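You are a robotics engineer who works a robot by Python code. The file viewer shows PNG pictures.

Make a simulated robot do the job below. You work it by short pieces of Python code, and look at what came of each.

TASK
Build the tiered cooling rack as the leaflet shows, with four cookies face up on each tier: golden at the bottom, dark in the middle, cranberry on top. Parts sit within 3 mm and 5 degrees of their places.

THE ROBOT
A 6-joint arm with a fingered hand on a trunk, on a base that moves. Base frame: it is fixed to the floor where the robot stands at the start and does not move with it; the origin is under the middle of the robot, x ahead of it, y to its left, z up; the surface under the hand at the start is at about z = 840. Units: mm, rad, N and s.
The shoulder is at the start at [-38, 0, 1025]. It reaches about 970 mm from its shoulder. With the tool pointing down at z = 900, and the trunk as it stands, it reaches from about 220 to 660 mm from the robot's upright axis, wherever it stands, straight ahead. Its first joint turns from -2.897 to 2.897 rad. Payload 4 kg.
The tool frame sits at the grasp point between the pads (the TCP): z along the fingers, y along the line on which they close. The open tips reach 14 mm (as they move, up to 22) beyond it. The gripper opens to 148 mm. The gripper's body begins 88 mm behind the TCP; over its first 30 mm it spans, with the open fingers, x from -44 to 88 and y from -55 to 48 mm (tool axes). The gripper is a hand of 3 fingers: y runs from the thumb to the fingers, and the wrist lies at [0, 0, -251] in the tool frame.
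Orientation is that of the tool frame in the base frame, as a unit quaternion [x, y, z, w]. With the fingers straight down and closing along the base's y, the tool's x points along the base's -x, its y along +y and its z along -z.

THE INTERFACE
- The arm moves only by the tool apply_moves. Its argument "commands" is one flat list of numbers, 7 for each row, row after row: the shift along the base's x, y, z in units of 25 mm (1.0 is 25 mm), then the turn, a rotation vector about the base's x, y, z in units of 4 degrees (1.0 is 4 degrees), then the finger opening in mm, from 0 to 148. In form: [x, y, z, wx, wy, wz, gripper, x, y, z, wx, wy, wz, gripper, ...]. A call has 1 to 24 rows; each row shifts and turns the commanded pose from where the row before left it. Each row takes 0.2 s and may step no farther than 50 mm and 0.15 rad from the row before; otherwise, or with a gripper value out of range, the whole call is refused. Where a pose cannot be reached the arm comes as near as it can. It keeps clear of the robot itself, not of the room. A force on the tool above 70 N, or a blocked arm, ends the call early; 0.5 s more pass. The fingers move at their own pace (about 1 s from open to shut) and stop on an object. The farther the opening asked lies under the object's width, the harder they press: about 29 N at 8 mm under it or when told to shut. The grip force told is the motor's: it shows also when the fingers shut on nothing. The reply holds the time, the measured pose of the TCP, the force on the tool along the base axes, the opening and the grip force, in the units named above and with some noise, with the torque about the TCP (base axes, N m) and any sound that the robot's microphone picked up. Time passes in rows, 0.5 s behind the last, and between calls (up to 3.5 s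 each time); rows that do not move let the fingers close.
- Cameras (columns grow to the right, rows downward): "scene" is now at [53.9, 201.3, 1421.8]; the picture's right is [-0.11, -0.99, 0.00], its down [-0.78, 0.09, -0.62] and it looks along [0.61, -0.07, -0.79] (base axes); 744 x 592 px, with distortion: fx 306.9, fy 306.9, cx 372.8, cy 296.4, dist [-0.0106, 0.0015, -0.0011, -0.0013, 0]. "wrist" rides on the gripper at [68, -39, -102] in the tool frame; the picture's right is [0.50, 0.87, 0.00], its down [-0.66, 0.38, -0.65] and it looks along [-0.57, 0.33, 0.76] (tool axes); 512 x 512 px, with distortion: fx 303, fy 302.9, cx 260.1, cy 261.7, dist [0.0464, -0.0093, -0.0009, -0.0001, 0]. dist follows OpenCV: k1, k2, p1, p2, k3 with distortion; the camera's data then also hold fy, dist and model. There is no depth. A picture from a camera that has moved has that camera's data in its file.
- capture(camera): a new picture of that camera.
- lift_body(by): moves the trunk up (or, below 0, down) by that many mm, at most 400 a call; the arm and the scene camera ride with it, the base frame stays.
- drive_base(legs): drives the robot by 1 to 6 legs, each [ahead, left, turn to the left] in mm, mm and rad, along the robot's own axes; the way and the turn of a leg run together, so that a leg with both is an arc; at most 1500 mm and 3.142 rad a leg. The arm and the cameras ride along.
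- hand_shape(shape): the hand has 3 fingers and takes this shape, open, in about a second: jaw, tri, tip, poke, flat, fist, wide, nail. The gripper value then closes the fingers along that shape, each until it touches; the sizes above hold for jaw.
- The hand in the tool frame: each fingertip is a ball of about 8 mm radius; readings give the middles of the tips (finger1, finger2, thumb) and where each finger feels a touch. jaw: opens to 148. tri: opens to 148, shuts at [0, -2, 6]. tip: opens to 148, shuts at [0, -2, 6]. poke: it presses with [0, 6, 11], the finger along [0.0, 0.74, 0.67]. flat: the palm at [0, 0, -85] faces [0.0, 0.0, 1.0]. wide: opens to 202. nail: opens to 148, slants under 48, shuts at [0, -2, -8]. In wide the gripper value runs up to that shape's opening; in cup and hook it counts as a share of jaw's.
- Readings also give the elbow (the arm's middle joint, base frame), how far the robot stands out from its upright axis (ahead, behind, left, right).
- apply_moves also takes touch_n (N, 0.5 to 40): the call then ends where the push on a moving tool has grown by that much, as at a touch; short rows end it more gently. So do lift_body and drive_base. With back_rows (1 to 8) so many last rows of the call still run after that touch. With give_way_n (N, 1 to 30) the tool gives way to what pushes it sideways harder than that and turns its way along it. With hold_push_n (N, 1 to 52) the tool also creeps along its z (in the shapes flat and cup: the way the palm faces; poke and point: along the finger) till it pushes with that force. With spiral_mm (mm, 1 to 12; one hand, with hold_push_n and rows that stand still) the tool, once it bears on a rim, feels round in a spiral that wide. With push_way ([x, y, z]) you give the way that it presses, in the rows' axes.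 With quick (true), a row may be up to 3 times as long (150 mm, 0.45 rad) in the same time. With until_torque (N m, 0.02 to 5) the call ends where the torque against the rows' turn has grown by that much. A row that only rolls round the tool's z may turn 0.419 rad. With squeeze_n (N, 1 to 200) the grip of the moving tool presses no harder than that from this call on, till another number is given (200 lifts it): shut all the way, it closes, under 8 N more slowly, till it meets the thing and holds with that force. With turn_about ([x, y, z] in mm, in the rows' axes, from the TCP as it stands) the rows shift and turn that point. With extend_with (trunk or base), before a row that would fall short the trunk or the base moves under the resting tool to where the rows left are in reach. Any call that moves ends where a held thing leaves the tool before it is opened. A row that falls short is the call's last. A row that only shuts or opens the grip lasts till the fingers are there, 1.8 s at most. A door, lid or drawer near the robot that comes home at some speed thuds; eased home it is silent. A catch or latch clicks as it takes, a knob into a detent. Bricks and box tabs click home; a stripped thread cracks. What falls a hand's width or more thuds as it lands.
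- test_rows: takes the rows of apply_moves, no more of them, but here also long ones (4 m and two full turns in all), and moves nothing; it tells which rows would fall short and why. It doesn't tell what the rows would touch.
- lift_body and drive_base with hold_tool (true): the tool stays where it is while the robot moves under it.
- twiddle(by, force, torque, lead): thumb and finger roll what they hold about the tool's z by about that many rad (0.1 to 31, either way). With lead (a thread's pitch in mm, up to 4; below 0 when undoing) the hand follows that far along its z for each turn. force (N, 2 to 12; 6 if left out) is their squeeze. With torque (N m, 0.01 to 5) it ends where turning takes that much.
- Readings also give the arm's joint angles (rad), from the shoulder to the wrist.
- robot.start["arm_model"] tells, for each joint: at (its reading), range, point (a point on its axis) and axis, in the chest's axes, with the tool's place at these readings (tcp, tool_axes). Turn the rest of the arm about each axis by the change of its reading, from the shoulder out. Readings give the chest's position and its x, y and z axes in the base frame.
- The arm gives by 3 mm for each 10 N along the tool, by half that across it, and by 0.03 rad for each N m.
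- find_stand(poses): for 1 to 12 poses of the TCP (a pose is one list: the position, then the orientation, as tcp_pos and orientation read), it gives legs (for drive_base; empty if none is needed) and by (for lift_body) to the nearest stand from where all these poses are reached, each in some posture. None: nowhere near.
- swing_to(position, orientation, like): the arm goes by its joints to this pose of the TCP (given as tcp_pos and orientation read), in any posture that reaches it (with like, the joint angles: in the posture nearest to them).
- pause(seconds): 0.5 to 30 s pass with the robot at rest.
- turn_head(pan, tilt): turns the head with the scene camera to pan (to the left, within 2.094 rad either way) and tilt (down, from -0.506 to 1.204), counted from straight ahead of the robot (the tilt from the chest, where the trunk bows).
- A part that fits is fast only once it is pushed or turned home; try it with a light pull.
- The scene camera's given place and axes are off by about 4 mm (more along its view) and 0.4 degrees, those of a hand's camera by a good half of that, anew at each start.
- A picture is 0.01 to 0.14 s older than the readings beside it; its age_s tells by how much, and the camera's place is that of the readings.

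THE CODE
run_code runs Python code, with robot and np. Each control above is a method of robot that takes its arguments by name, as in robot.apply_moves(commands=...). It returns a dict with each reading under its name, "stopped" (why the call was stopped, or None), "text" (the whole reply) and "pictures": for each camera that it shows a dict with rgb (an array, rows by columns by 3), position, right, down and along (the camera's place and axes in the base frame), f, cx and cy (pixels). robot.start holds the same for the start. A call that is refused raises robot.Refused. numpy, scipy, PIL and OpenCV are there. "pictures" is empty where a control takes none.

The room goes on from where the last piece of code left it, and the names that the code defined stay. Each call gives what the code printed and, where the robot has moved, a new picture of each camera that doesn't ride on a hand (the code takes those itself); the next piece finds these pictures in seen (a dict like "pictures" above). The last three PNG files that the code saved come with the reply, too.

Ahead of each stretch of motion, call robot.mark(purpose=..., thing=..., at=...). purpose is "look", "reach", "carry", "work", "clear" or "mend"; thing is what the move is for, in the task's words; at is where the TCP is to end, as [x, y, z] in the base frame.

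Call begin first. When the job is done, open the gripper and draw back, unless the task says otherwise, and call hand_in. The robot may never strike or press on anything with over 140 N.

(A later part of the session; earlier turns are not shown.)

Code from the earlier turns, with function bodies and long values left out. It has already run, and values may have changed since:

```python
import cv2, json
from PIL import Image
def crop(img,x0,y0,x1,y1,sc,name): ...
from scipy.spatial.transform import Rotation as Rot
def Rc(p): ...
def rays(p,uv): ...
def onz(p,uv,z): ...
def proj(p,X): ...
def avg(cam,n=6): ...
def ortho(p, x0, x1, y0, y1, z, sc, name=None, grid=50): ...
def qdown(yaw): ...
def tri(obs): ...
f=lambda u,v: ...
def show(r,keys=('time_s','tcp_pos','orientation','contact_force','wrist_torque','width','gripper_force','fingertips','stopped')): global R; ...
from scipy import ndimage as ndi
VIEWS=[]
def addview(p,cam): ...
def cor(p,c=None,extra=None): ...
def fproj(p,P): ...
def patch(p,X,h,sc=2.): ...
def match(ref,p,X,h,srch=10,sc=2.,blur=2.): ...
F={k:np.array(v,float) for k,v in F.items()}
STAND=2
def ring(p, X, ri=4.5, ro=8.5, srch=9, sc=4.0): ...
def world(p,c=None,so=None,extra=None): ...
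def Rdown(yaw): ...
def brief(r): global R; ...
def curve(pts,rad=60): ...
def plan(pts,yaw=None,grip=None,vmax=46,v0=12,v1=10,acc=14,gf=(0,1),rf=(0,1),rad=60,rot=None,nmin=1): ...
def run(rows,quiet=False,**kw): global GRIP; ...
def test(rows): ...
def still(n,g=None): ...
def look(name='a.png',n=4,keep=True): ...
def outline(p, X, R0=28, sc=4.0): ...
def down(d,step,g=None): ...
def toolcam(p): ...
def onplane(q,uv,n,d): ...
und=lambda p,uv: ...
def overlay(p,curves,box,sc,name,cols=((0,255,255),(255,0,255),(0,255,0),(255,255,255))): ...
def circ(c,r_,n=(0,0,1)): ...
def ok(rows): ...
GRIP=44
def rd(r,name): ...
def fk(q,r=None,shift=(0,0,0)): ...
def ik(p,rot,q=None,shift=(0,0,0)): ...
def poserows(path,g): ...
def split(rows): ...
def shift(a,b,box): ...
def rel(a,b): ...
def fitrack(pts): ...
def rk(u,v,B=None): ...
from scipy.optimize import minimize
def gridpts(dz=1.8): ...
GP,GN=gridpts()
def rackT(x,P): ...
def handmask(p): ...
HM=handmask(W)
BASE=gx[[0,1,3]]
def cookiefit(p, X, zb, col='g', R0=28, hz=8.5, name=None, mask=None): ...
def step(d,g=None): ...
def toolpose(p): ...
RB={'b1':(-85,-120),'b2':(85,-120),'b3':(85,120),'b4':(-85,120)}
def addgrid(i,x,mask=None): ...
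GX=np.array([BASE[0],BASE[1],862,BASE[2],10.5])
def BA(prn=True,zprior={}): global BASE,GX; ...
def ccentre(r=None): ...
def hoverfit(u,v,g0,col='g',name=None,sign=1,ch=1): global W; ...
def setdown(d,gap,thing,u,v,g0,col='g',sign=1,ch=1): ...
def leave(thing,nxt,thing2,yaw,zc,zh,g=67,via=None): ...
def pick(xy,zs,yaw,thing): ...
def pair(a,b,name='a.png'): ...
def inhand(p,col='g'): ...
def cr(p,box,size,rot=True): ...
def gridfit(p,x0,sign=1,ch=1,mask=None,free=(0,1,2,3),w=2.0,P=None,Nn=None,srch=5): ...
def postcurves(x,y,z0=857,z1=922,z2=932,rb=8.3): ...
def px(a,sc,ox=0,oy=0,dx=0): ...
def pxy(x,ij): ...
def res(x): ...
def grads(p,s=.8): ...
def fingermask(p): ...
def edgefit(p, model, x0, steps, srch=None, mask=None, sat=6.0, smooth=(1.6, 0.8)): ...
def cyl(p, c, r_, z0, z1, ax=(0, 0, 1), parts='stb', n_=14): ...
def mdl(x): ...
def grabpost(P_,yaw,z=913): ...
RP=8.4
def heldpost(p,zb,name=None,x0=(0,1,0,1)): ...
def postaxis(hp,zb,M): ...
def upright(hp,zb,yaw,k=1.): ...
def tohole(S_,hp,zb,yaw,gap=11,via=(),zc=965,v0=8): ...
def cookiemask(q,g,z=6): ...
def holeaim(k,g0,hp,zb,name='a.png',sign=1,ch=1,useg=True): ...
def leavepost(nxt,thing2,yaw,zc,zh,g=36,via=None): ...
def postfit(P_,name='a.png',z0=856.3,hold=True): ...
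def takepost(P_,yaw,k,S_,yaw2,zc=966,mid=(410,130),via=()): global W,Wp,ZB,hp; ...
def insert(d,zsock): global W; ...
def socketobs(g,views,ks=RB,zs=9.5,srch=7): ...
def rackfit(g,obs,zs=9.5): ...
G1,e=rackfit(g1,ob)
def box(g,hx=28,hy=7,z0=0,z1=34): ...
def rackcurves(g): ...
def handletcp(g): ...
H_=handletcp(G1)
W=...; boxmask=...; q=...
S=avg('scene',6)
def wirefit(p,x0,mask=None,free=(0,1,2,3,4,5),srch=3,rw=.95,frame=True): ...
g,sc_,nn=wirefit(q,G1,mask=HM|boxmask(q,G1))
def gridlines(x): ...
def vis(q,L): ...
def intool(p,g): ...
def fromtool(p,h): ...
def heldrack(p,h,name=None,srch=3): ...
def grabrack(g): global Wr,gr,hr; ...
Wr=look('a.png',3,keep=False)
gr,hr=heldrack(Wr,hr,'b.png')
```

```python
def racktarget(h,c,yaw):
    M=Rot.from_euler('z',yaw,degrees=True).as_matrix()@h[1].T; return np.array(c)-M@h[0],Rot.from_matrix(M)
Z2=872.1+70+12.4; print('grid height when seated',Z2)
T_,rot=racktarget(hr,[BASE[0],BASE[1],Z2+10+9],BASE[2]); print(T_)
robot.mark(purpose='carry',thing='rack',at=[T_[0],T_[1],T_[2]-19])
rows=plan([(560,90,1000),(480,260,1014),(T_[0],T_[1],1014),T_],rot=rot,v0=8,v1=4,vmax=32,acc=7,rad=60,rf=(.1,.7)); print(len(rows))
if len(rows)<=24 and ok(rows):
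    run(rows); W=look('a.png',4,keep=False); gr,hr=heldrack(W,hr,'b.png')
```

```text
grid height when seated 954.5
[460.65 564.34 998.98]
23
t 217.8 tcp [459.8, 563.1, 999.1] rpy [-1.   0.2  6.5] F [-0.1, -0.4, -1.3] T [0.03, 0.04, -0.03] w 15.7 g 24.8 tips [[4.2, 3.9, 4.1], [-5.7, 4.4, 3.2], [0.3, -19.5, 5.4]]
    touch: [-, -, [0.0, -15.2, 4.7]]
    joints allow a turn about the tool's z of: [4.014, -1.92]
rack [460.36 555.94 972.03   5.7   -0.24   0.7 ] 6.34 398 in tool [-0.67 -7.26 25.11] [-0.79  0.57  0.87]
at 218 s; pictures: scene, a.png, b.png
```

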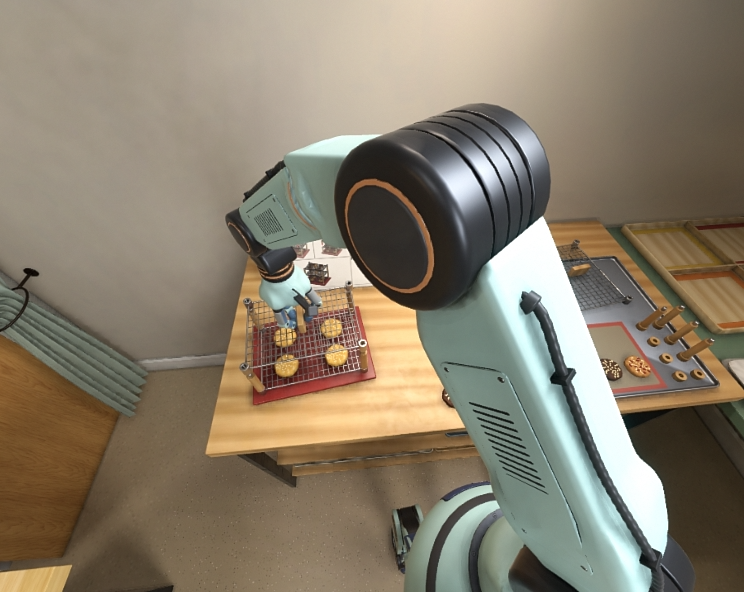

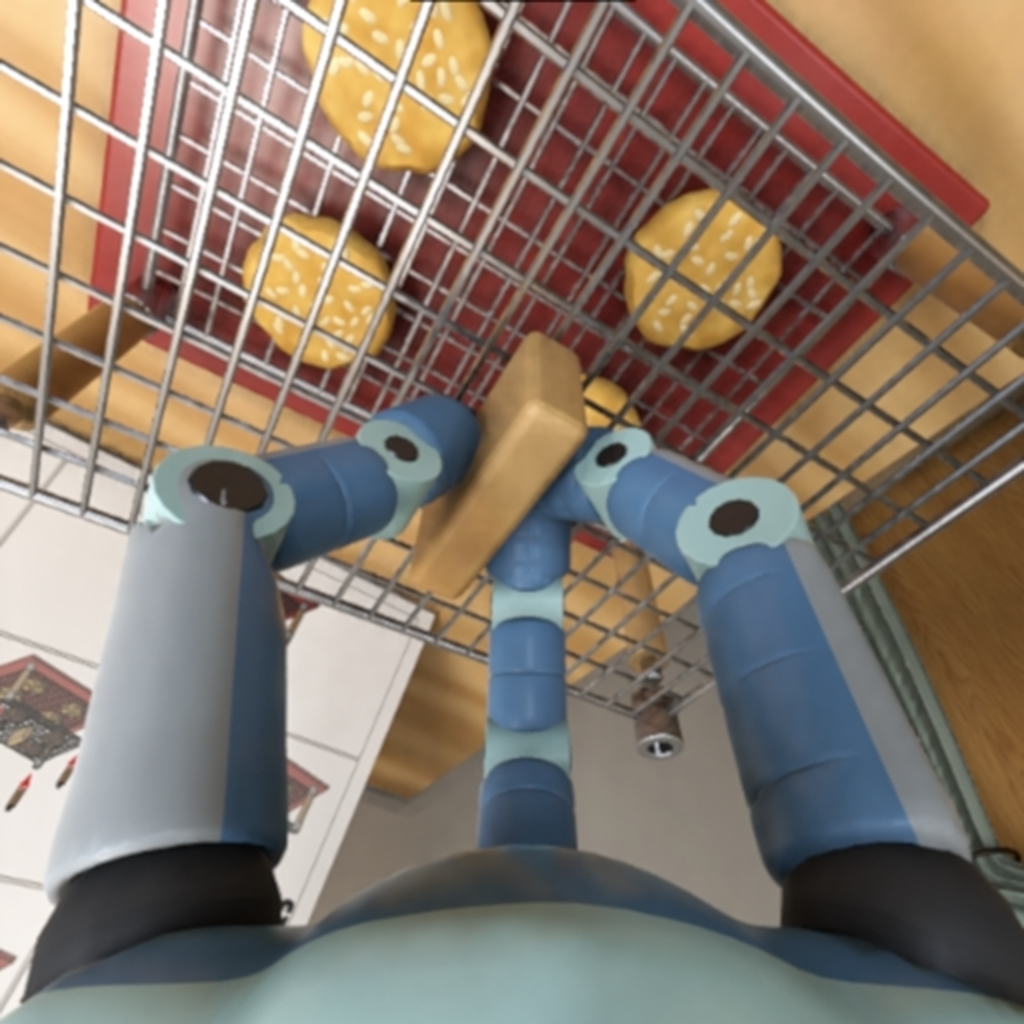

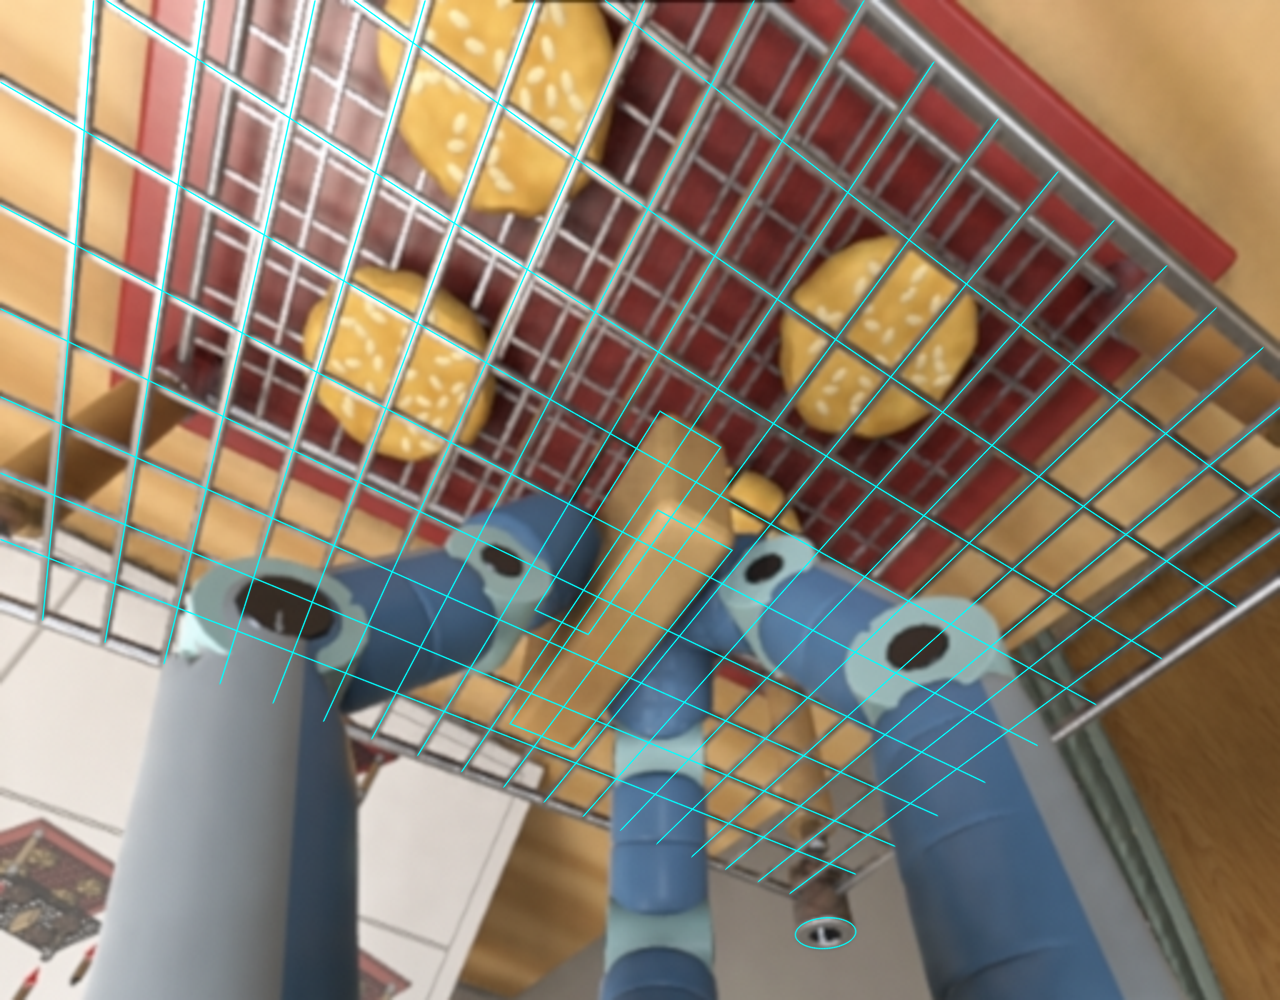

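```python
def wiremask(q,g,r_=2.2):
    mm=np.zeros((512,512),np.uint8)
    L=gridlines(g)+[rackT(g,np.c_[np.linspace(-85,85,20),np.full(20,v),np.zeros(20)]) for v in(-120,120)]+[rackT(g,np.c_[np.full(20,u),np.linspace(-120,120,20),np.zeros(20)]) for u in(-85,85)]
    for c in vis(q,L): cv2.polylines(mm,[np.round(fproj(q,c)).astype(np.int32)],False,1,7)
    return mm>0
def relpose(gr,g0,name='a.png',zseat=None):
    q=world(W); mm=HM|fingermask(W)|wiremask(q,gr)|cookiemask(q,np.r_[g0[:4]])|boxmask(q,gr)
    gb,sc_,nn=gridfit(q,np.r_[g0[:4],0,0],mask=mm,free=(0,1,2,3),srch=3); print('lower grid',gb,round(sc_,2),nn)
    out={}
    for k in RB:
        pin=rackT(gb,[(*RB[k],9.5+80)])[0]; s=rackT(gr,[(*RB[k],-12.4)])[0]; out[k]=pin-s; print(k,'move',(pin-s).round(1))
    if name: overlay(q,vis(q,gridlines(gb)+sum([cyl(q,rackT(gb,[(*RB[k],0)])[0,:2],RP,gb[2]+9.5,gb[2]+79.5) for k in RB],[])),(0,0,512,400),2.5,name,cols=((0,255,255),))
    return gb,out
gb,o=relpose(gr,GX)
def scenecheck(gr,gb,name='b.png',box_=(230,265,385,400)):
    S=avg('scene',8); S['cam']='scene'; S['stand']=STAND; q=world(S); L=[]
    for k in RB:
        X=rackT(gr,[(*RB[k],9.5)])[0]; u,s_,Y=ring(q,X,4.7,8.7,5); c=rackT(gb,[(*RB[k],0)])[0]
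        mdl=lambda x: cyl(q,x,RP,gb[2]+9.5,gb[2]+79.5,parts='sb')
        x,s2,_=edgefit(q,mdl,c[:2],[.5,.5],smooth=(.8,)); L+=mdl(x)+[circ(Y if Y is not None else X,9)]
        print(k,'socket',None if Y is None else (Y-X).round(1),round(float(s_),2),'post',(x-c[:2]).round(1),round(s2,2))
    overlay(q,L,box_,7,name,cols=((0,255,255),)); return S
S=scenecheck(gr,gb)
```

```text
lower grid [462.02 556.89 860.31   6.35   0.     0.  ] 0.65 216
b1 move [  3.2   0.2 -11.4]
b2 move [ 3.1  2.1 -9.3]
b3 move [ 0.4  1.8 -8.3]
b4 move [  0.6  -0.1 -10.4]
b1 socket [2.7 0.1 0. ] 0.98 post [-1.2  2.4] 1.48
b2 socket [ 3.4 -0.5  0. ] 0.93 post [ 0.4 -1.5] 1.52
b3 socket [ 3.6 -0.4  0. ] 0.69 post [0.4 0.6] 1.18
b4 socket [1.5 0.6 0. ] 0.66 post [0.7 0.6] 1.76
at 218 s; pictures: a.png, b.png
```

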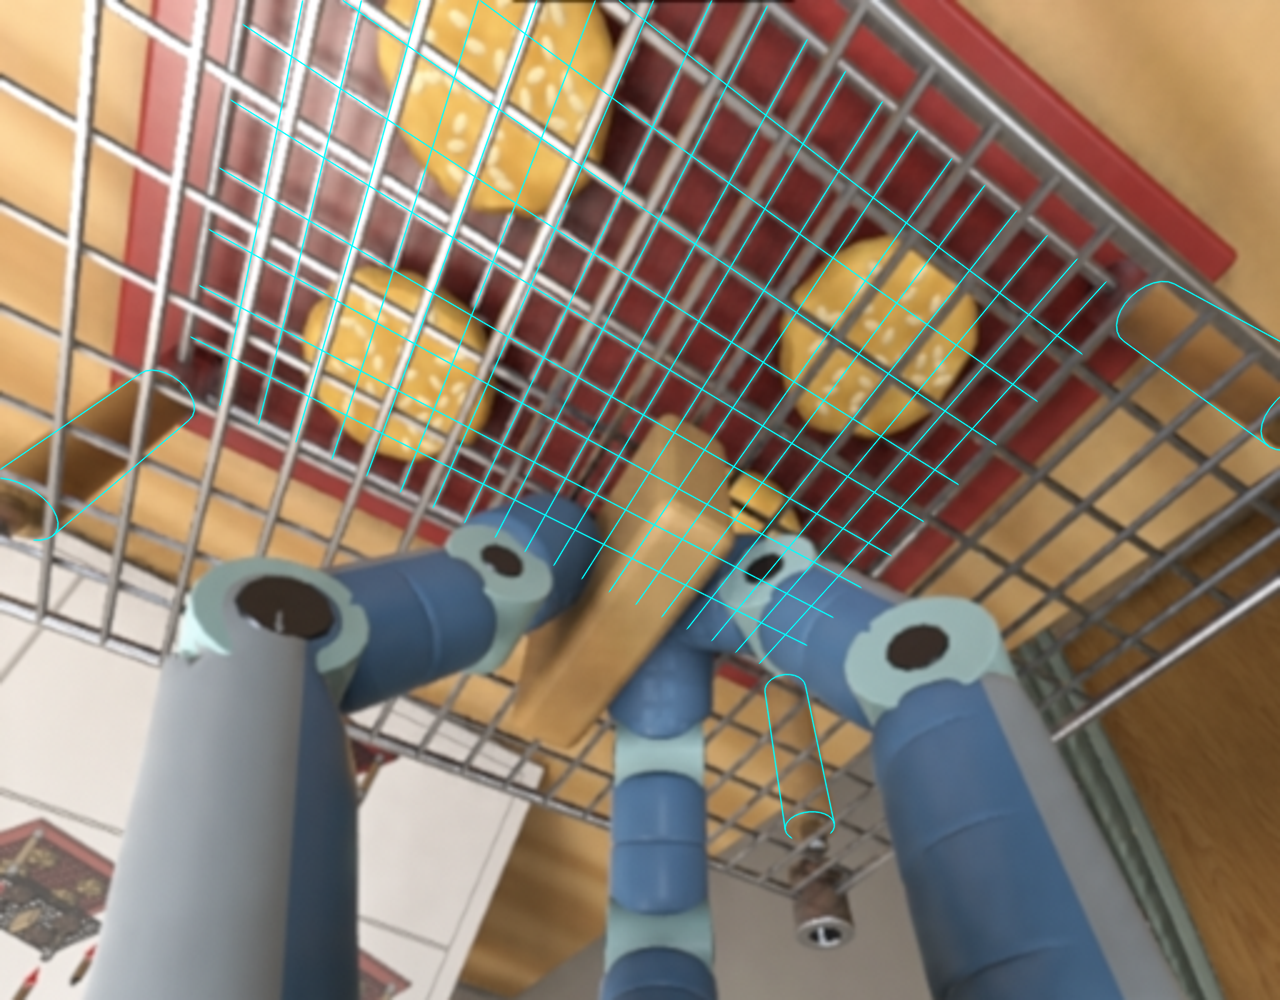

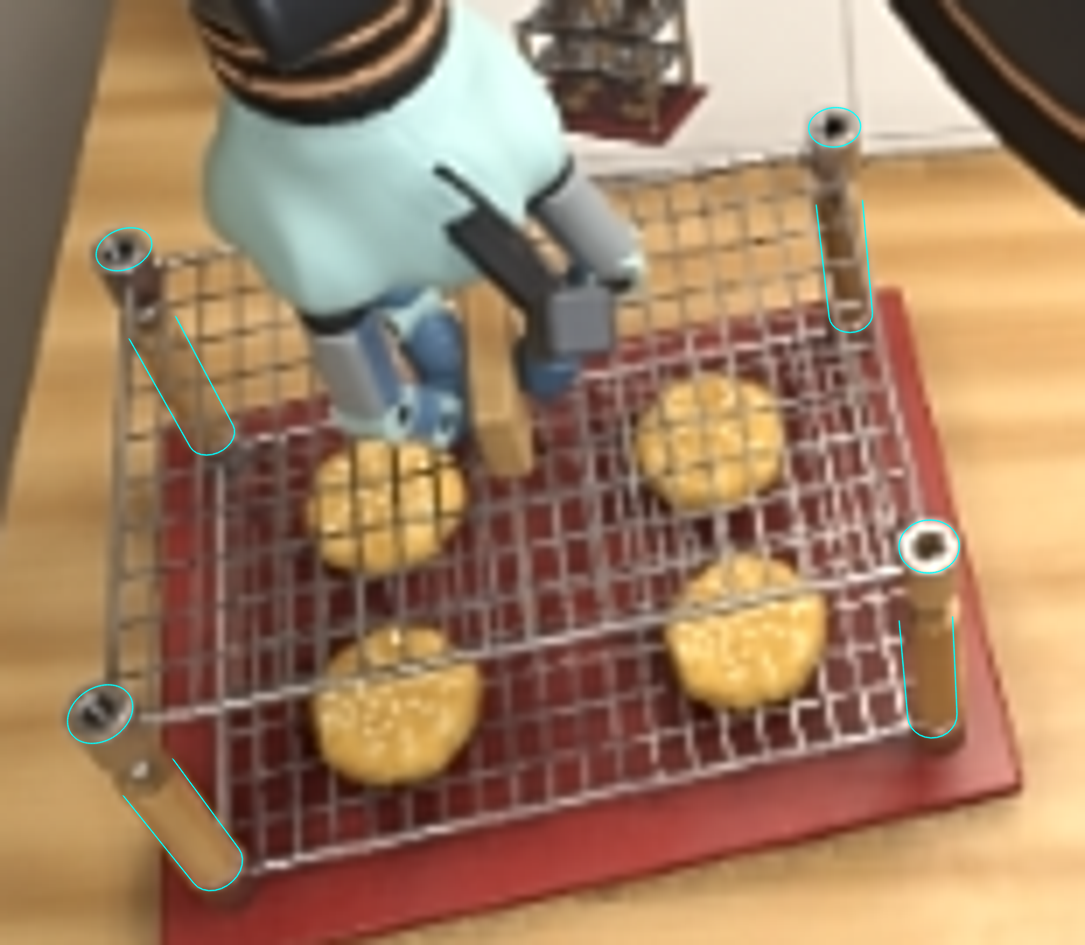

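```python
def rackstep(gr,gb,hr,gap,bias=(0,0),n=2):
    tp,M=toolpose(W); T_,rot=racktarget(hr,[gb[0]+bias[0],gb[1]+bias[1],gb[2]+9.5+80+12.4+gap],gb[3])
    rv=np.degrees((rot*Rot.from_matrix(M).inv()).as_rotvec()); d=T_-tp; print('shift',d,'turn',rv)
    return np.tile(np.r_[d/25/n,rv/4/n,GRIP],(n,1))
run(rackstep(gr,gb,hr,3.5,(-.3,0)))
W=look(None,4,keep=False); gr,hr=heldrack(W,hr,None,1); gb,o=relpose(gr,gb,None)
S=scenecheck(gr,gb)
crop(W['rgb'],290,290,370,390,8,'a.png')
```

```text
shift [ 0.99  0.8  -6.3 ] turn [ 0.31 -0.67  0.64]
t 218.7 tcp [459.5, 565.0, 993.1] rpy [-1.1 -0.7  7.1] F [-0.3, -0.8, -2.1] T [0.0, -0.01, 0.03] w 15.7 g 24.9 tips [[4.2, 3.9, 4.1], [-5.7, 4.4, 3.2], [0.3, -19.5, 5.4]]
    touch: [-, -, [0.4, -15.1, 5.2]]
    joints allow a turn about the tool's z of: [4.014, -1.92]
rack [462.35 556.47 967.7    6.05  -0.55  -0.08] 6.21 401 in tool [-0.59 -7.22 24.84] [-0.66  0.77  0.93]
lower grid [462.89 555.67 862.59   6.13   0.     0.  ] 0.65 205
b1 move [ 0.7 -0.8 -4.2]
b2 move [ 0.7 -0.5 -4.5]
b3 move [ 0.3 -0.6 -2.2]
b4 move [ 0.3 -0.8 -1.9]
b1 socket [0.5 0.8 0. ] 0.98 post [-2.6  3.4] 1.47
b2 socket [0.8 0.7 0. ] 0.95 post [-0.3  2.4] 1.5
b3 socket [ 2.2 -1.   0. ] 0.69 post [-2.7  1.4] 1.21
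b4 socket [-0.9  0.8  0. ] 0.79 post [-1.7  0.7] 1.79
at 219 s; pictures: scene, b.png, a.png
```

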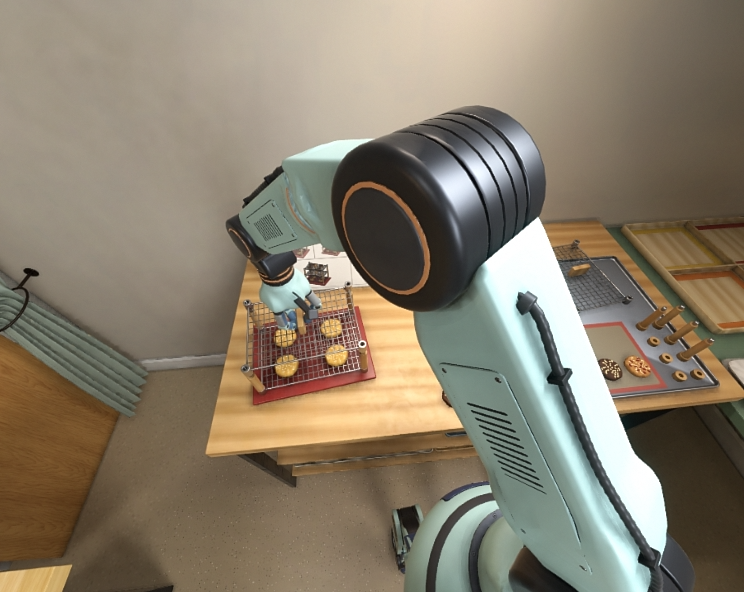

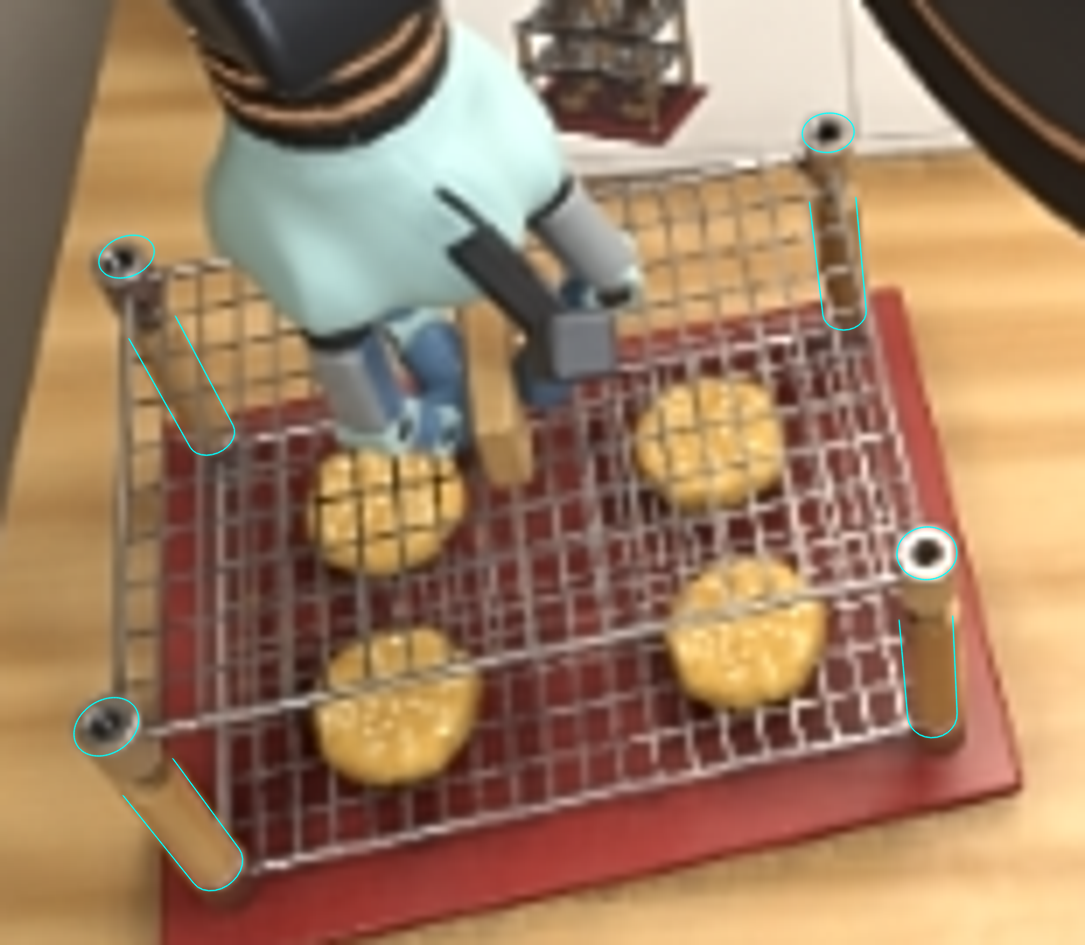

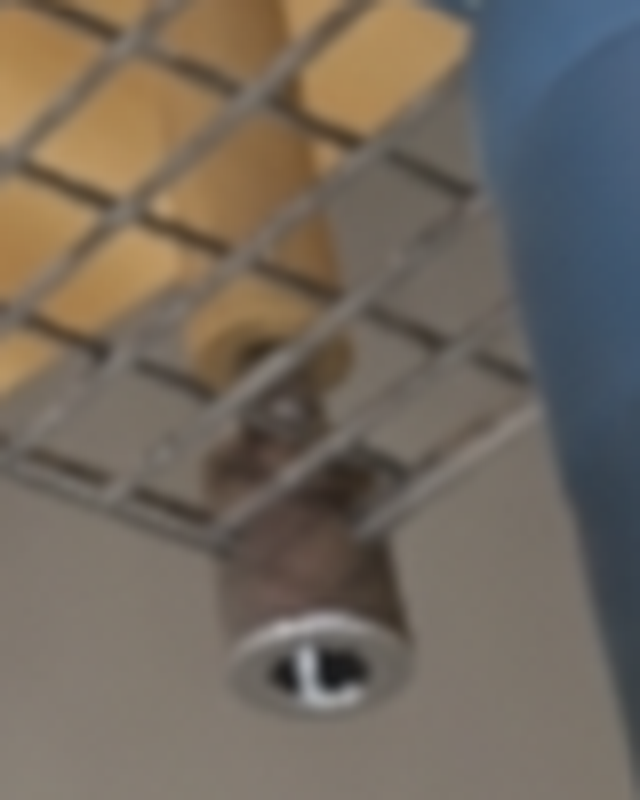

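```python
z0=toolpose(W)[0][2]
run(down(18,1.3),touch_n=7)
W=look(None,4,keep=False); print('sank',z0-toolpose(W)[0][2]); gr,hr=heldrack(W,hr,None,2); gb,o=relpose(gr,gb,None)
S=scenecheck(gr,gb)
crop(W['rgb'],290,290,370,390,8,'a.png')
```

```text
t 221.9 tcp [461.3, 565.3, 979.2] rpy [-1.1 -0.7  7.1] F [-0.7, 0.2, -0.2] T [0.04, -0.01, -0.01] w 15.8 g 24.8 tips [[4.2, 3.9, 4.1], [-5.7, 4.4, 3.2], [0.3, -19.5, 5.4]]
    touch: [-, -, [-0.7, -15.0, 5.2]]
    joints allow a turn about the tool's z of: [4.014, -1.92]
    stopped in row 14: the force on the tool changed by as much as was asked; the commanded pose now lies on the row's line, as far along as the tool got
sank 13.249806197464295
rack [462.72 556.72 954.43   6.13  -0.12   0.09] 6.42 399 in tool [-0.55 -7.12 24.87] [-1.13  0.93  0.88]
lower grid [462.9  556.33 862.89   6.24   0.     0.  ] 0.72 172
b1 move [ 0.4 -0.5 10. ]
b2 move [ 0.4 -0.2 10.2]
b3 move [-0.  -0.2 10.7]
b4 move [-0.  -0.5 10.5]
b1 socket [0.2 0.1 0. ] 0.98 post [-3.   2.7] 1.48
b2 socket [ 0.2 -0.1  0. ] 0.95 post [2.1 1.2] 1.67
b3 socket [ 0.1 -0.1  0. ] 0.73 post [-3.1 -0.2] 1.31
b4 socket [-0.4 -0.3  0. ] 0.75 post [-1.6  0. ] 1.72
at 222 s; pictures: scene, b.png, a.png
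```

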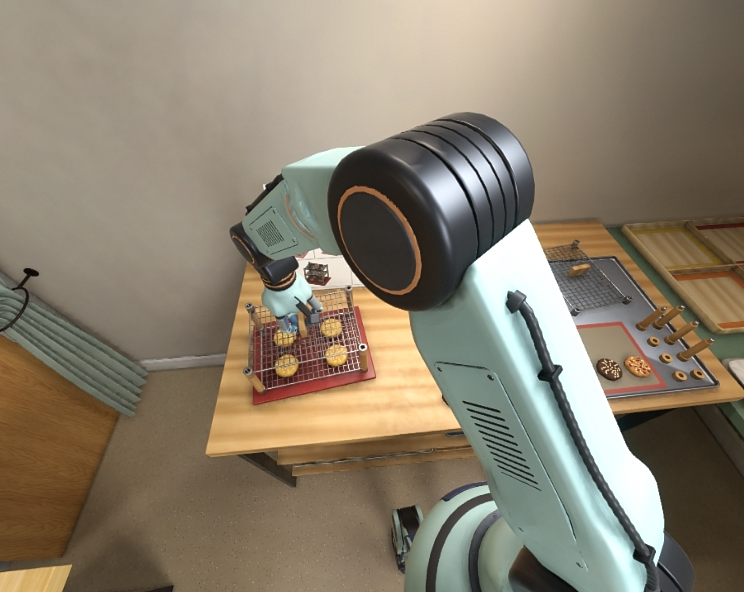

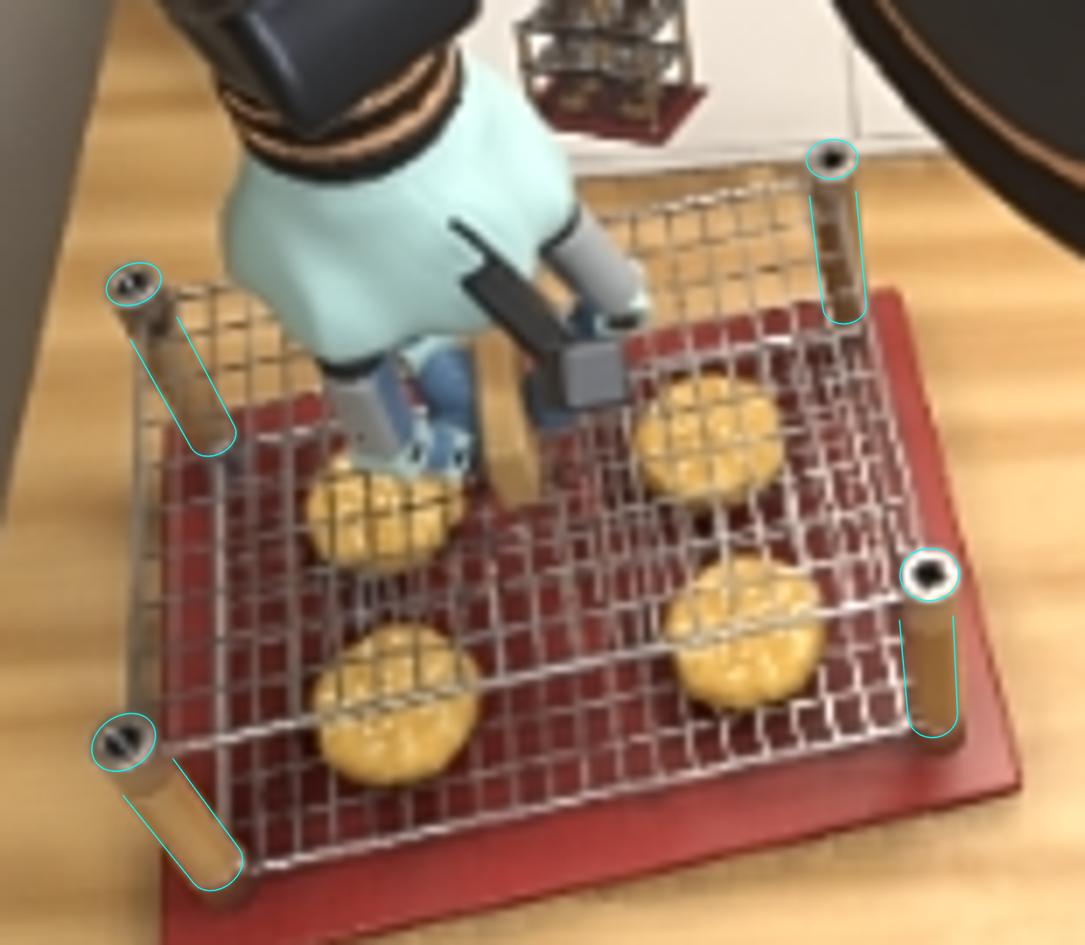

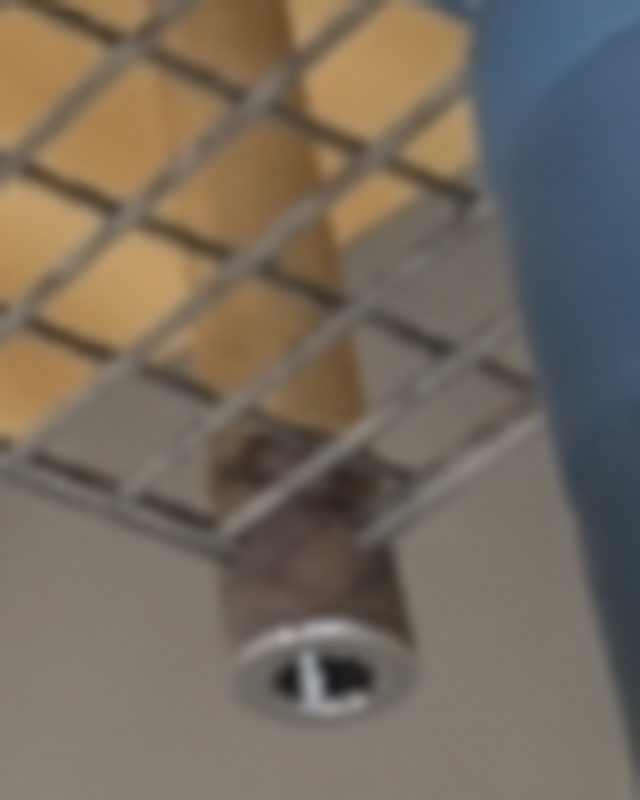

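```python
G2=np.r_[BASE[0]+.1,BASE[1]+.1,GX[2]+91.7,BASE[2]]
for nm,c0,zs,vs in (('d1',(322,51),845,(4,5,6)),('d2',(317,-171),845,(4,5,23)),('d3',(381,149),845,(4,5,6,7,8)),('d4',(299,222),840,(6,7))):
    print(nm,[cookiefit(world(VIEWS[i]),c0,zs,col='d',hz=10.8)[:2] for i in vs])
ims=[ortho(world(VIEWS[i]),330,450,100,220,z,4.5,None,grid=20) for i,z in ((8,851),(7,851),(13,851),(len(VIEWS)-1,851),(0,851),(3,851))]
Image.fromarray(np.vstack([np.hstack(ims[:3]),np.hstack(ims[3:])])).save('a.png')
crop(VIEWS[8]['rgb'],370,50,512,230,6,'b.png')
```

```text
d1 [(array([323.89,  53.9 ]), np.float64(27.6)), (array([322.4 ,  55.86]), np.float64(27.5)), (array([323.22,  55.36]), np.float64(27.6))]
d2 [(array([ 317.07, -166.7 ]), np.float64(27.7)), (array([ 315.65, -165.56]), np.float64(27.8)), (array([ 315.26, -164.46]), np.float64(26.8))]
d3 [(array([382.32, 149.77]), np.float64(27.7)), (array([380.9 , 152.06]), np.float64(27.7)), (array([381.34, 151.21]), np.float64(27.6)), (array([382.06, 150.12]), np.float64(27.8)), (array([381.71, 150.86]), np.float64(28.1))]
d4 [(array([303.63, 225.55]), np.float64(27.5)), (array([304.03, 224.26]), np.float64(27.6))]
at 222 s; pictures: a.png, b.png
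```

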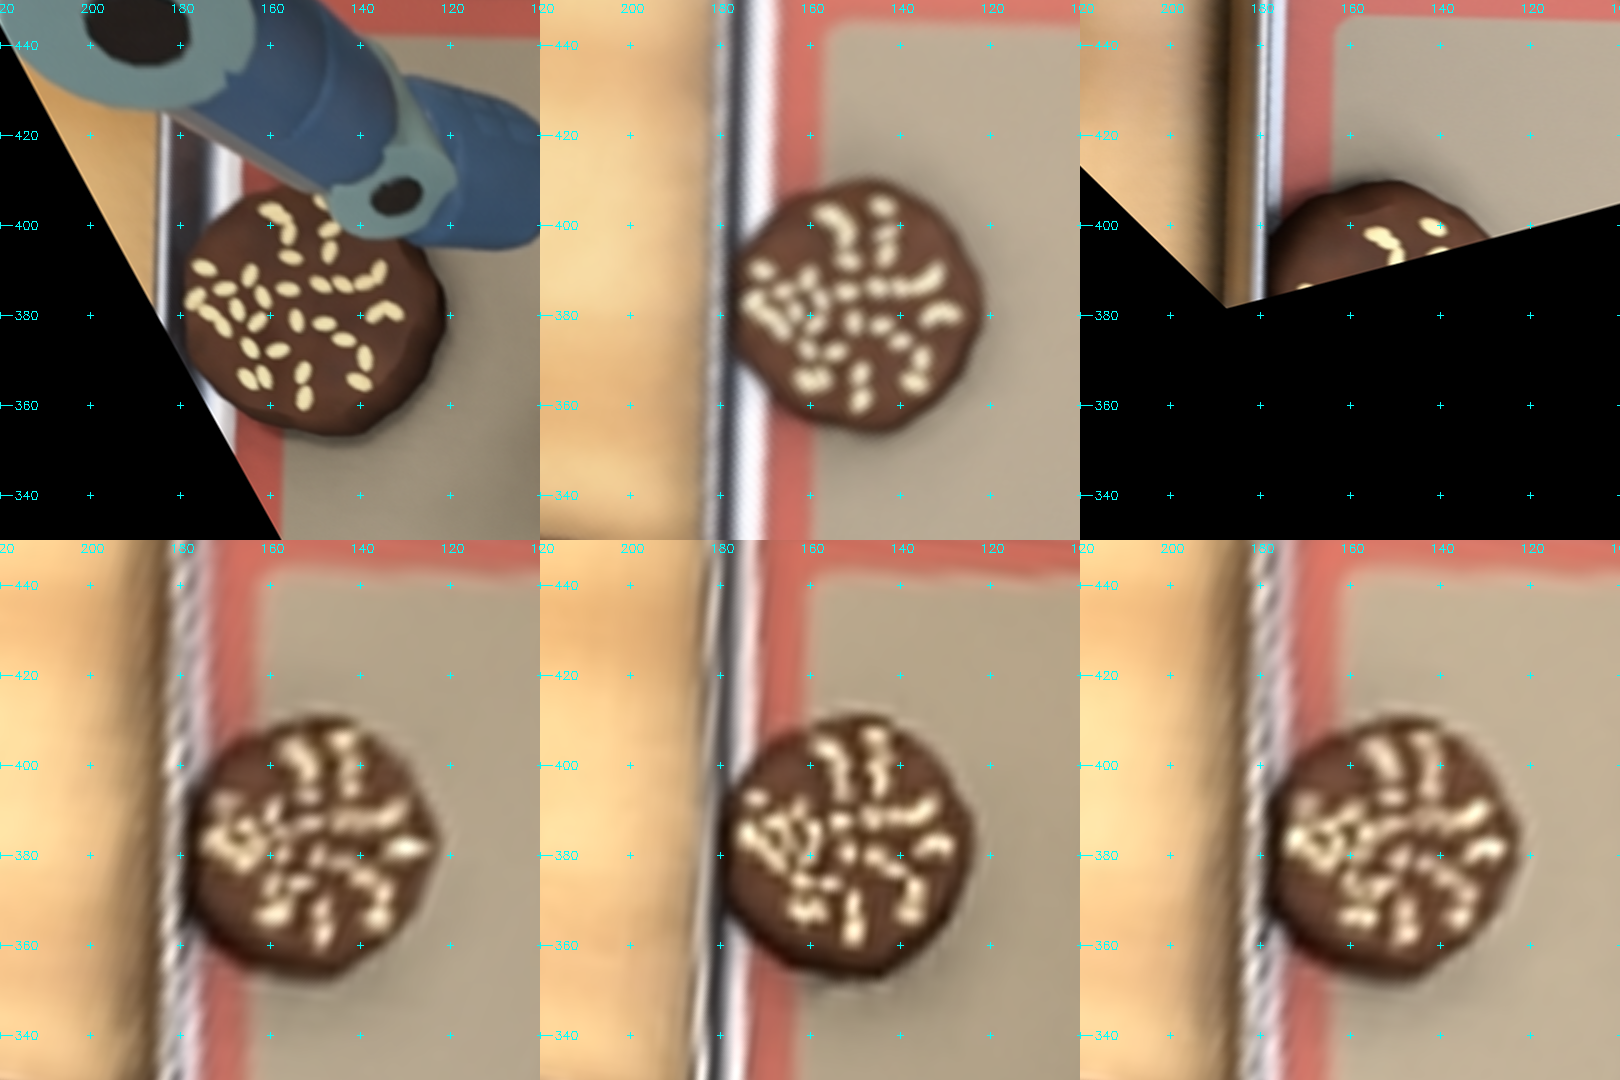

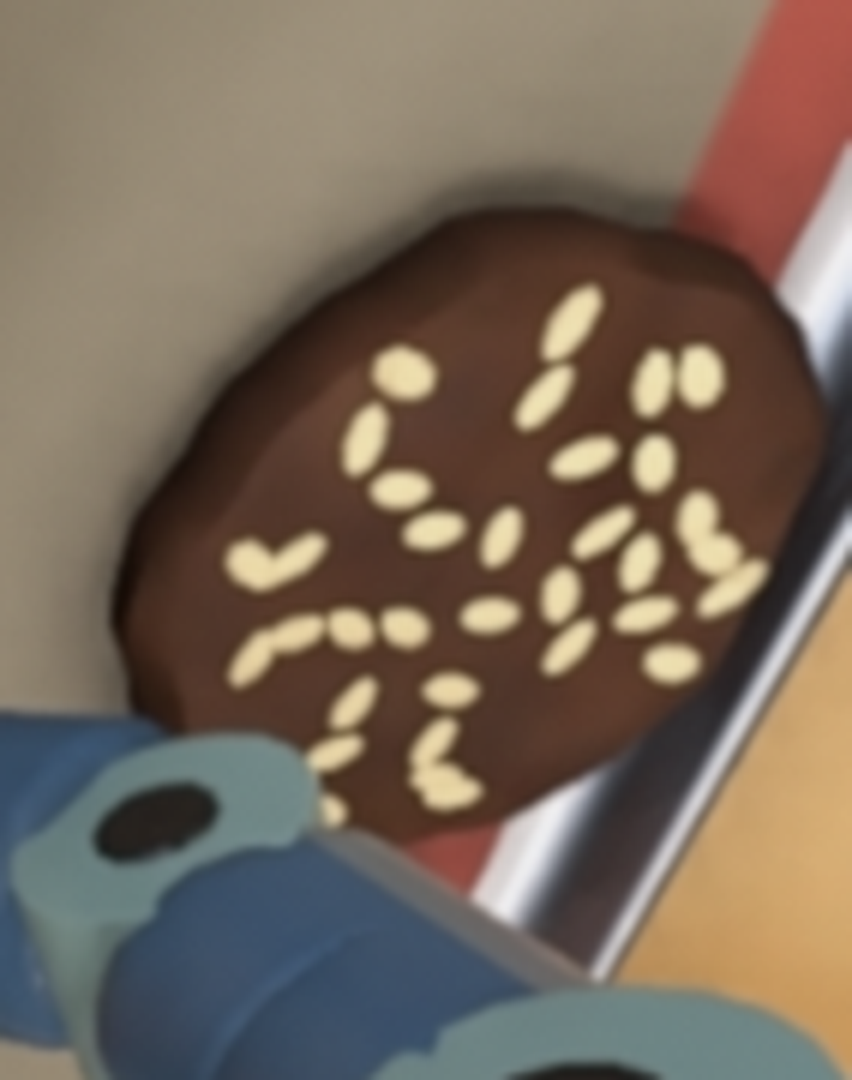

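```python
def leaverack(nxt,thing2,yaw,zc,zh,via,g=67):
    p0=np.array(R['tcp_pos']); robot.mark(purpose='clear',thing='rack',at=[p0[0],p0[1],zc])
    run(still(1,44))
    robot.mark(purpose='reach',thing=thing2,at=[nxt[0],nxt[1],zh])
    rows=plan([(p0[0],p0[1],zc+10)]+via+[(nxt[0],nxt[1],zh)],yaw=yaw,grip=g,v0=12,v1=8,vmax=48,acc=14,rad=30,rf=(.12,.9),gf=(.15,.6))
    if len(rows)<=24 and ok(rows): run(rows); return True
if leaverack((323,55),'dark cookie',-54,1020,888,[(420,330,1025),(323,55,930)]):
    W=look('a.png'); c=cookiefit(world(W),[323,55],845,col='d',hz=10.8); print(c,toolpose(W)[0])
S=avg('scene',6); S['cam']='scene'; S['stand']=STAND; VIEWS.append(S)
overlay(world(S),sum([cyl(world(S),F[k][:2],RP,872,942,parts='sb') for k in RB],[])+rackcurves(G2),(230,265,390,410),7,'c.png',cols=((0,255,255),));
```

```text
t 223.3 tcp [461.2, 565.3, 979.1] rpy [-1.1 -0.7  7. ] F [0.0, -0.3, 0.4] T [0.01, 0.0, 0.01] w 43.5 g 0.1 tips [[24.8, 14.9, 6.2], [-25.5, 14.2, 6.1], [0.2, -29.3, 5.1]]
    mean force: [-0.04, 0.14, 0.25]
    joints allow a turn about the tool's z of: [4.014, -1.92]
t 226.9 tcp [323.5, 53.8, 886.4] rpy [  0.    0.  -53.6] F [-0.7, 0.1, 0.1] T [0.02, -0.02, 0.0] w 66.5 g 0.1 tips [[35.9, 20.0, 5.8], [-36.5, 21.9, 5.3], [0.1, -40.5, 5.9]]
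    joints allow a turn about the tool's z of: [4.363, -1.745]
(array([322.98,  56.54]), np.float64(27.8), 84, 0.38) [323.47  55.27 887.92]
at 227 s; pictures: scene, a.png, c.png
```

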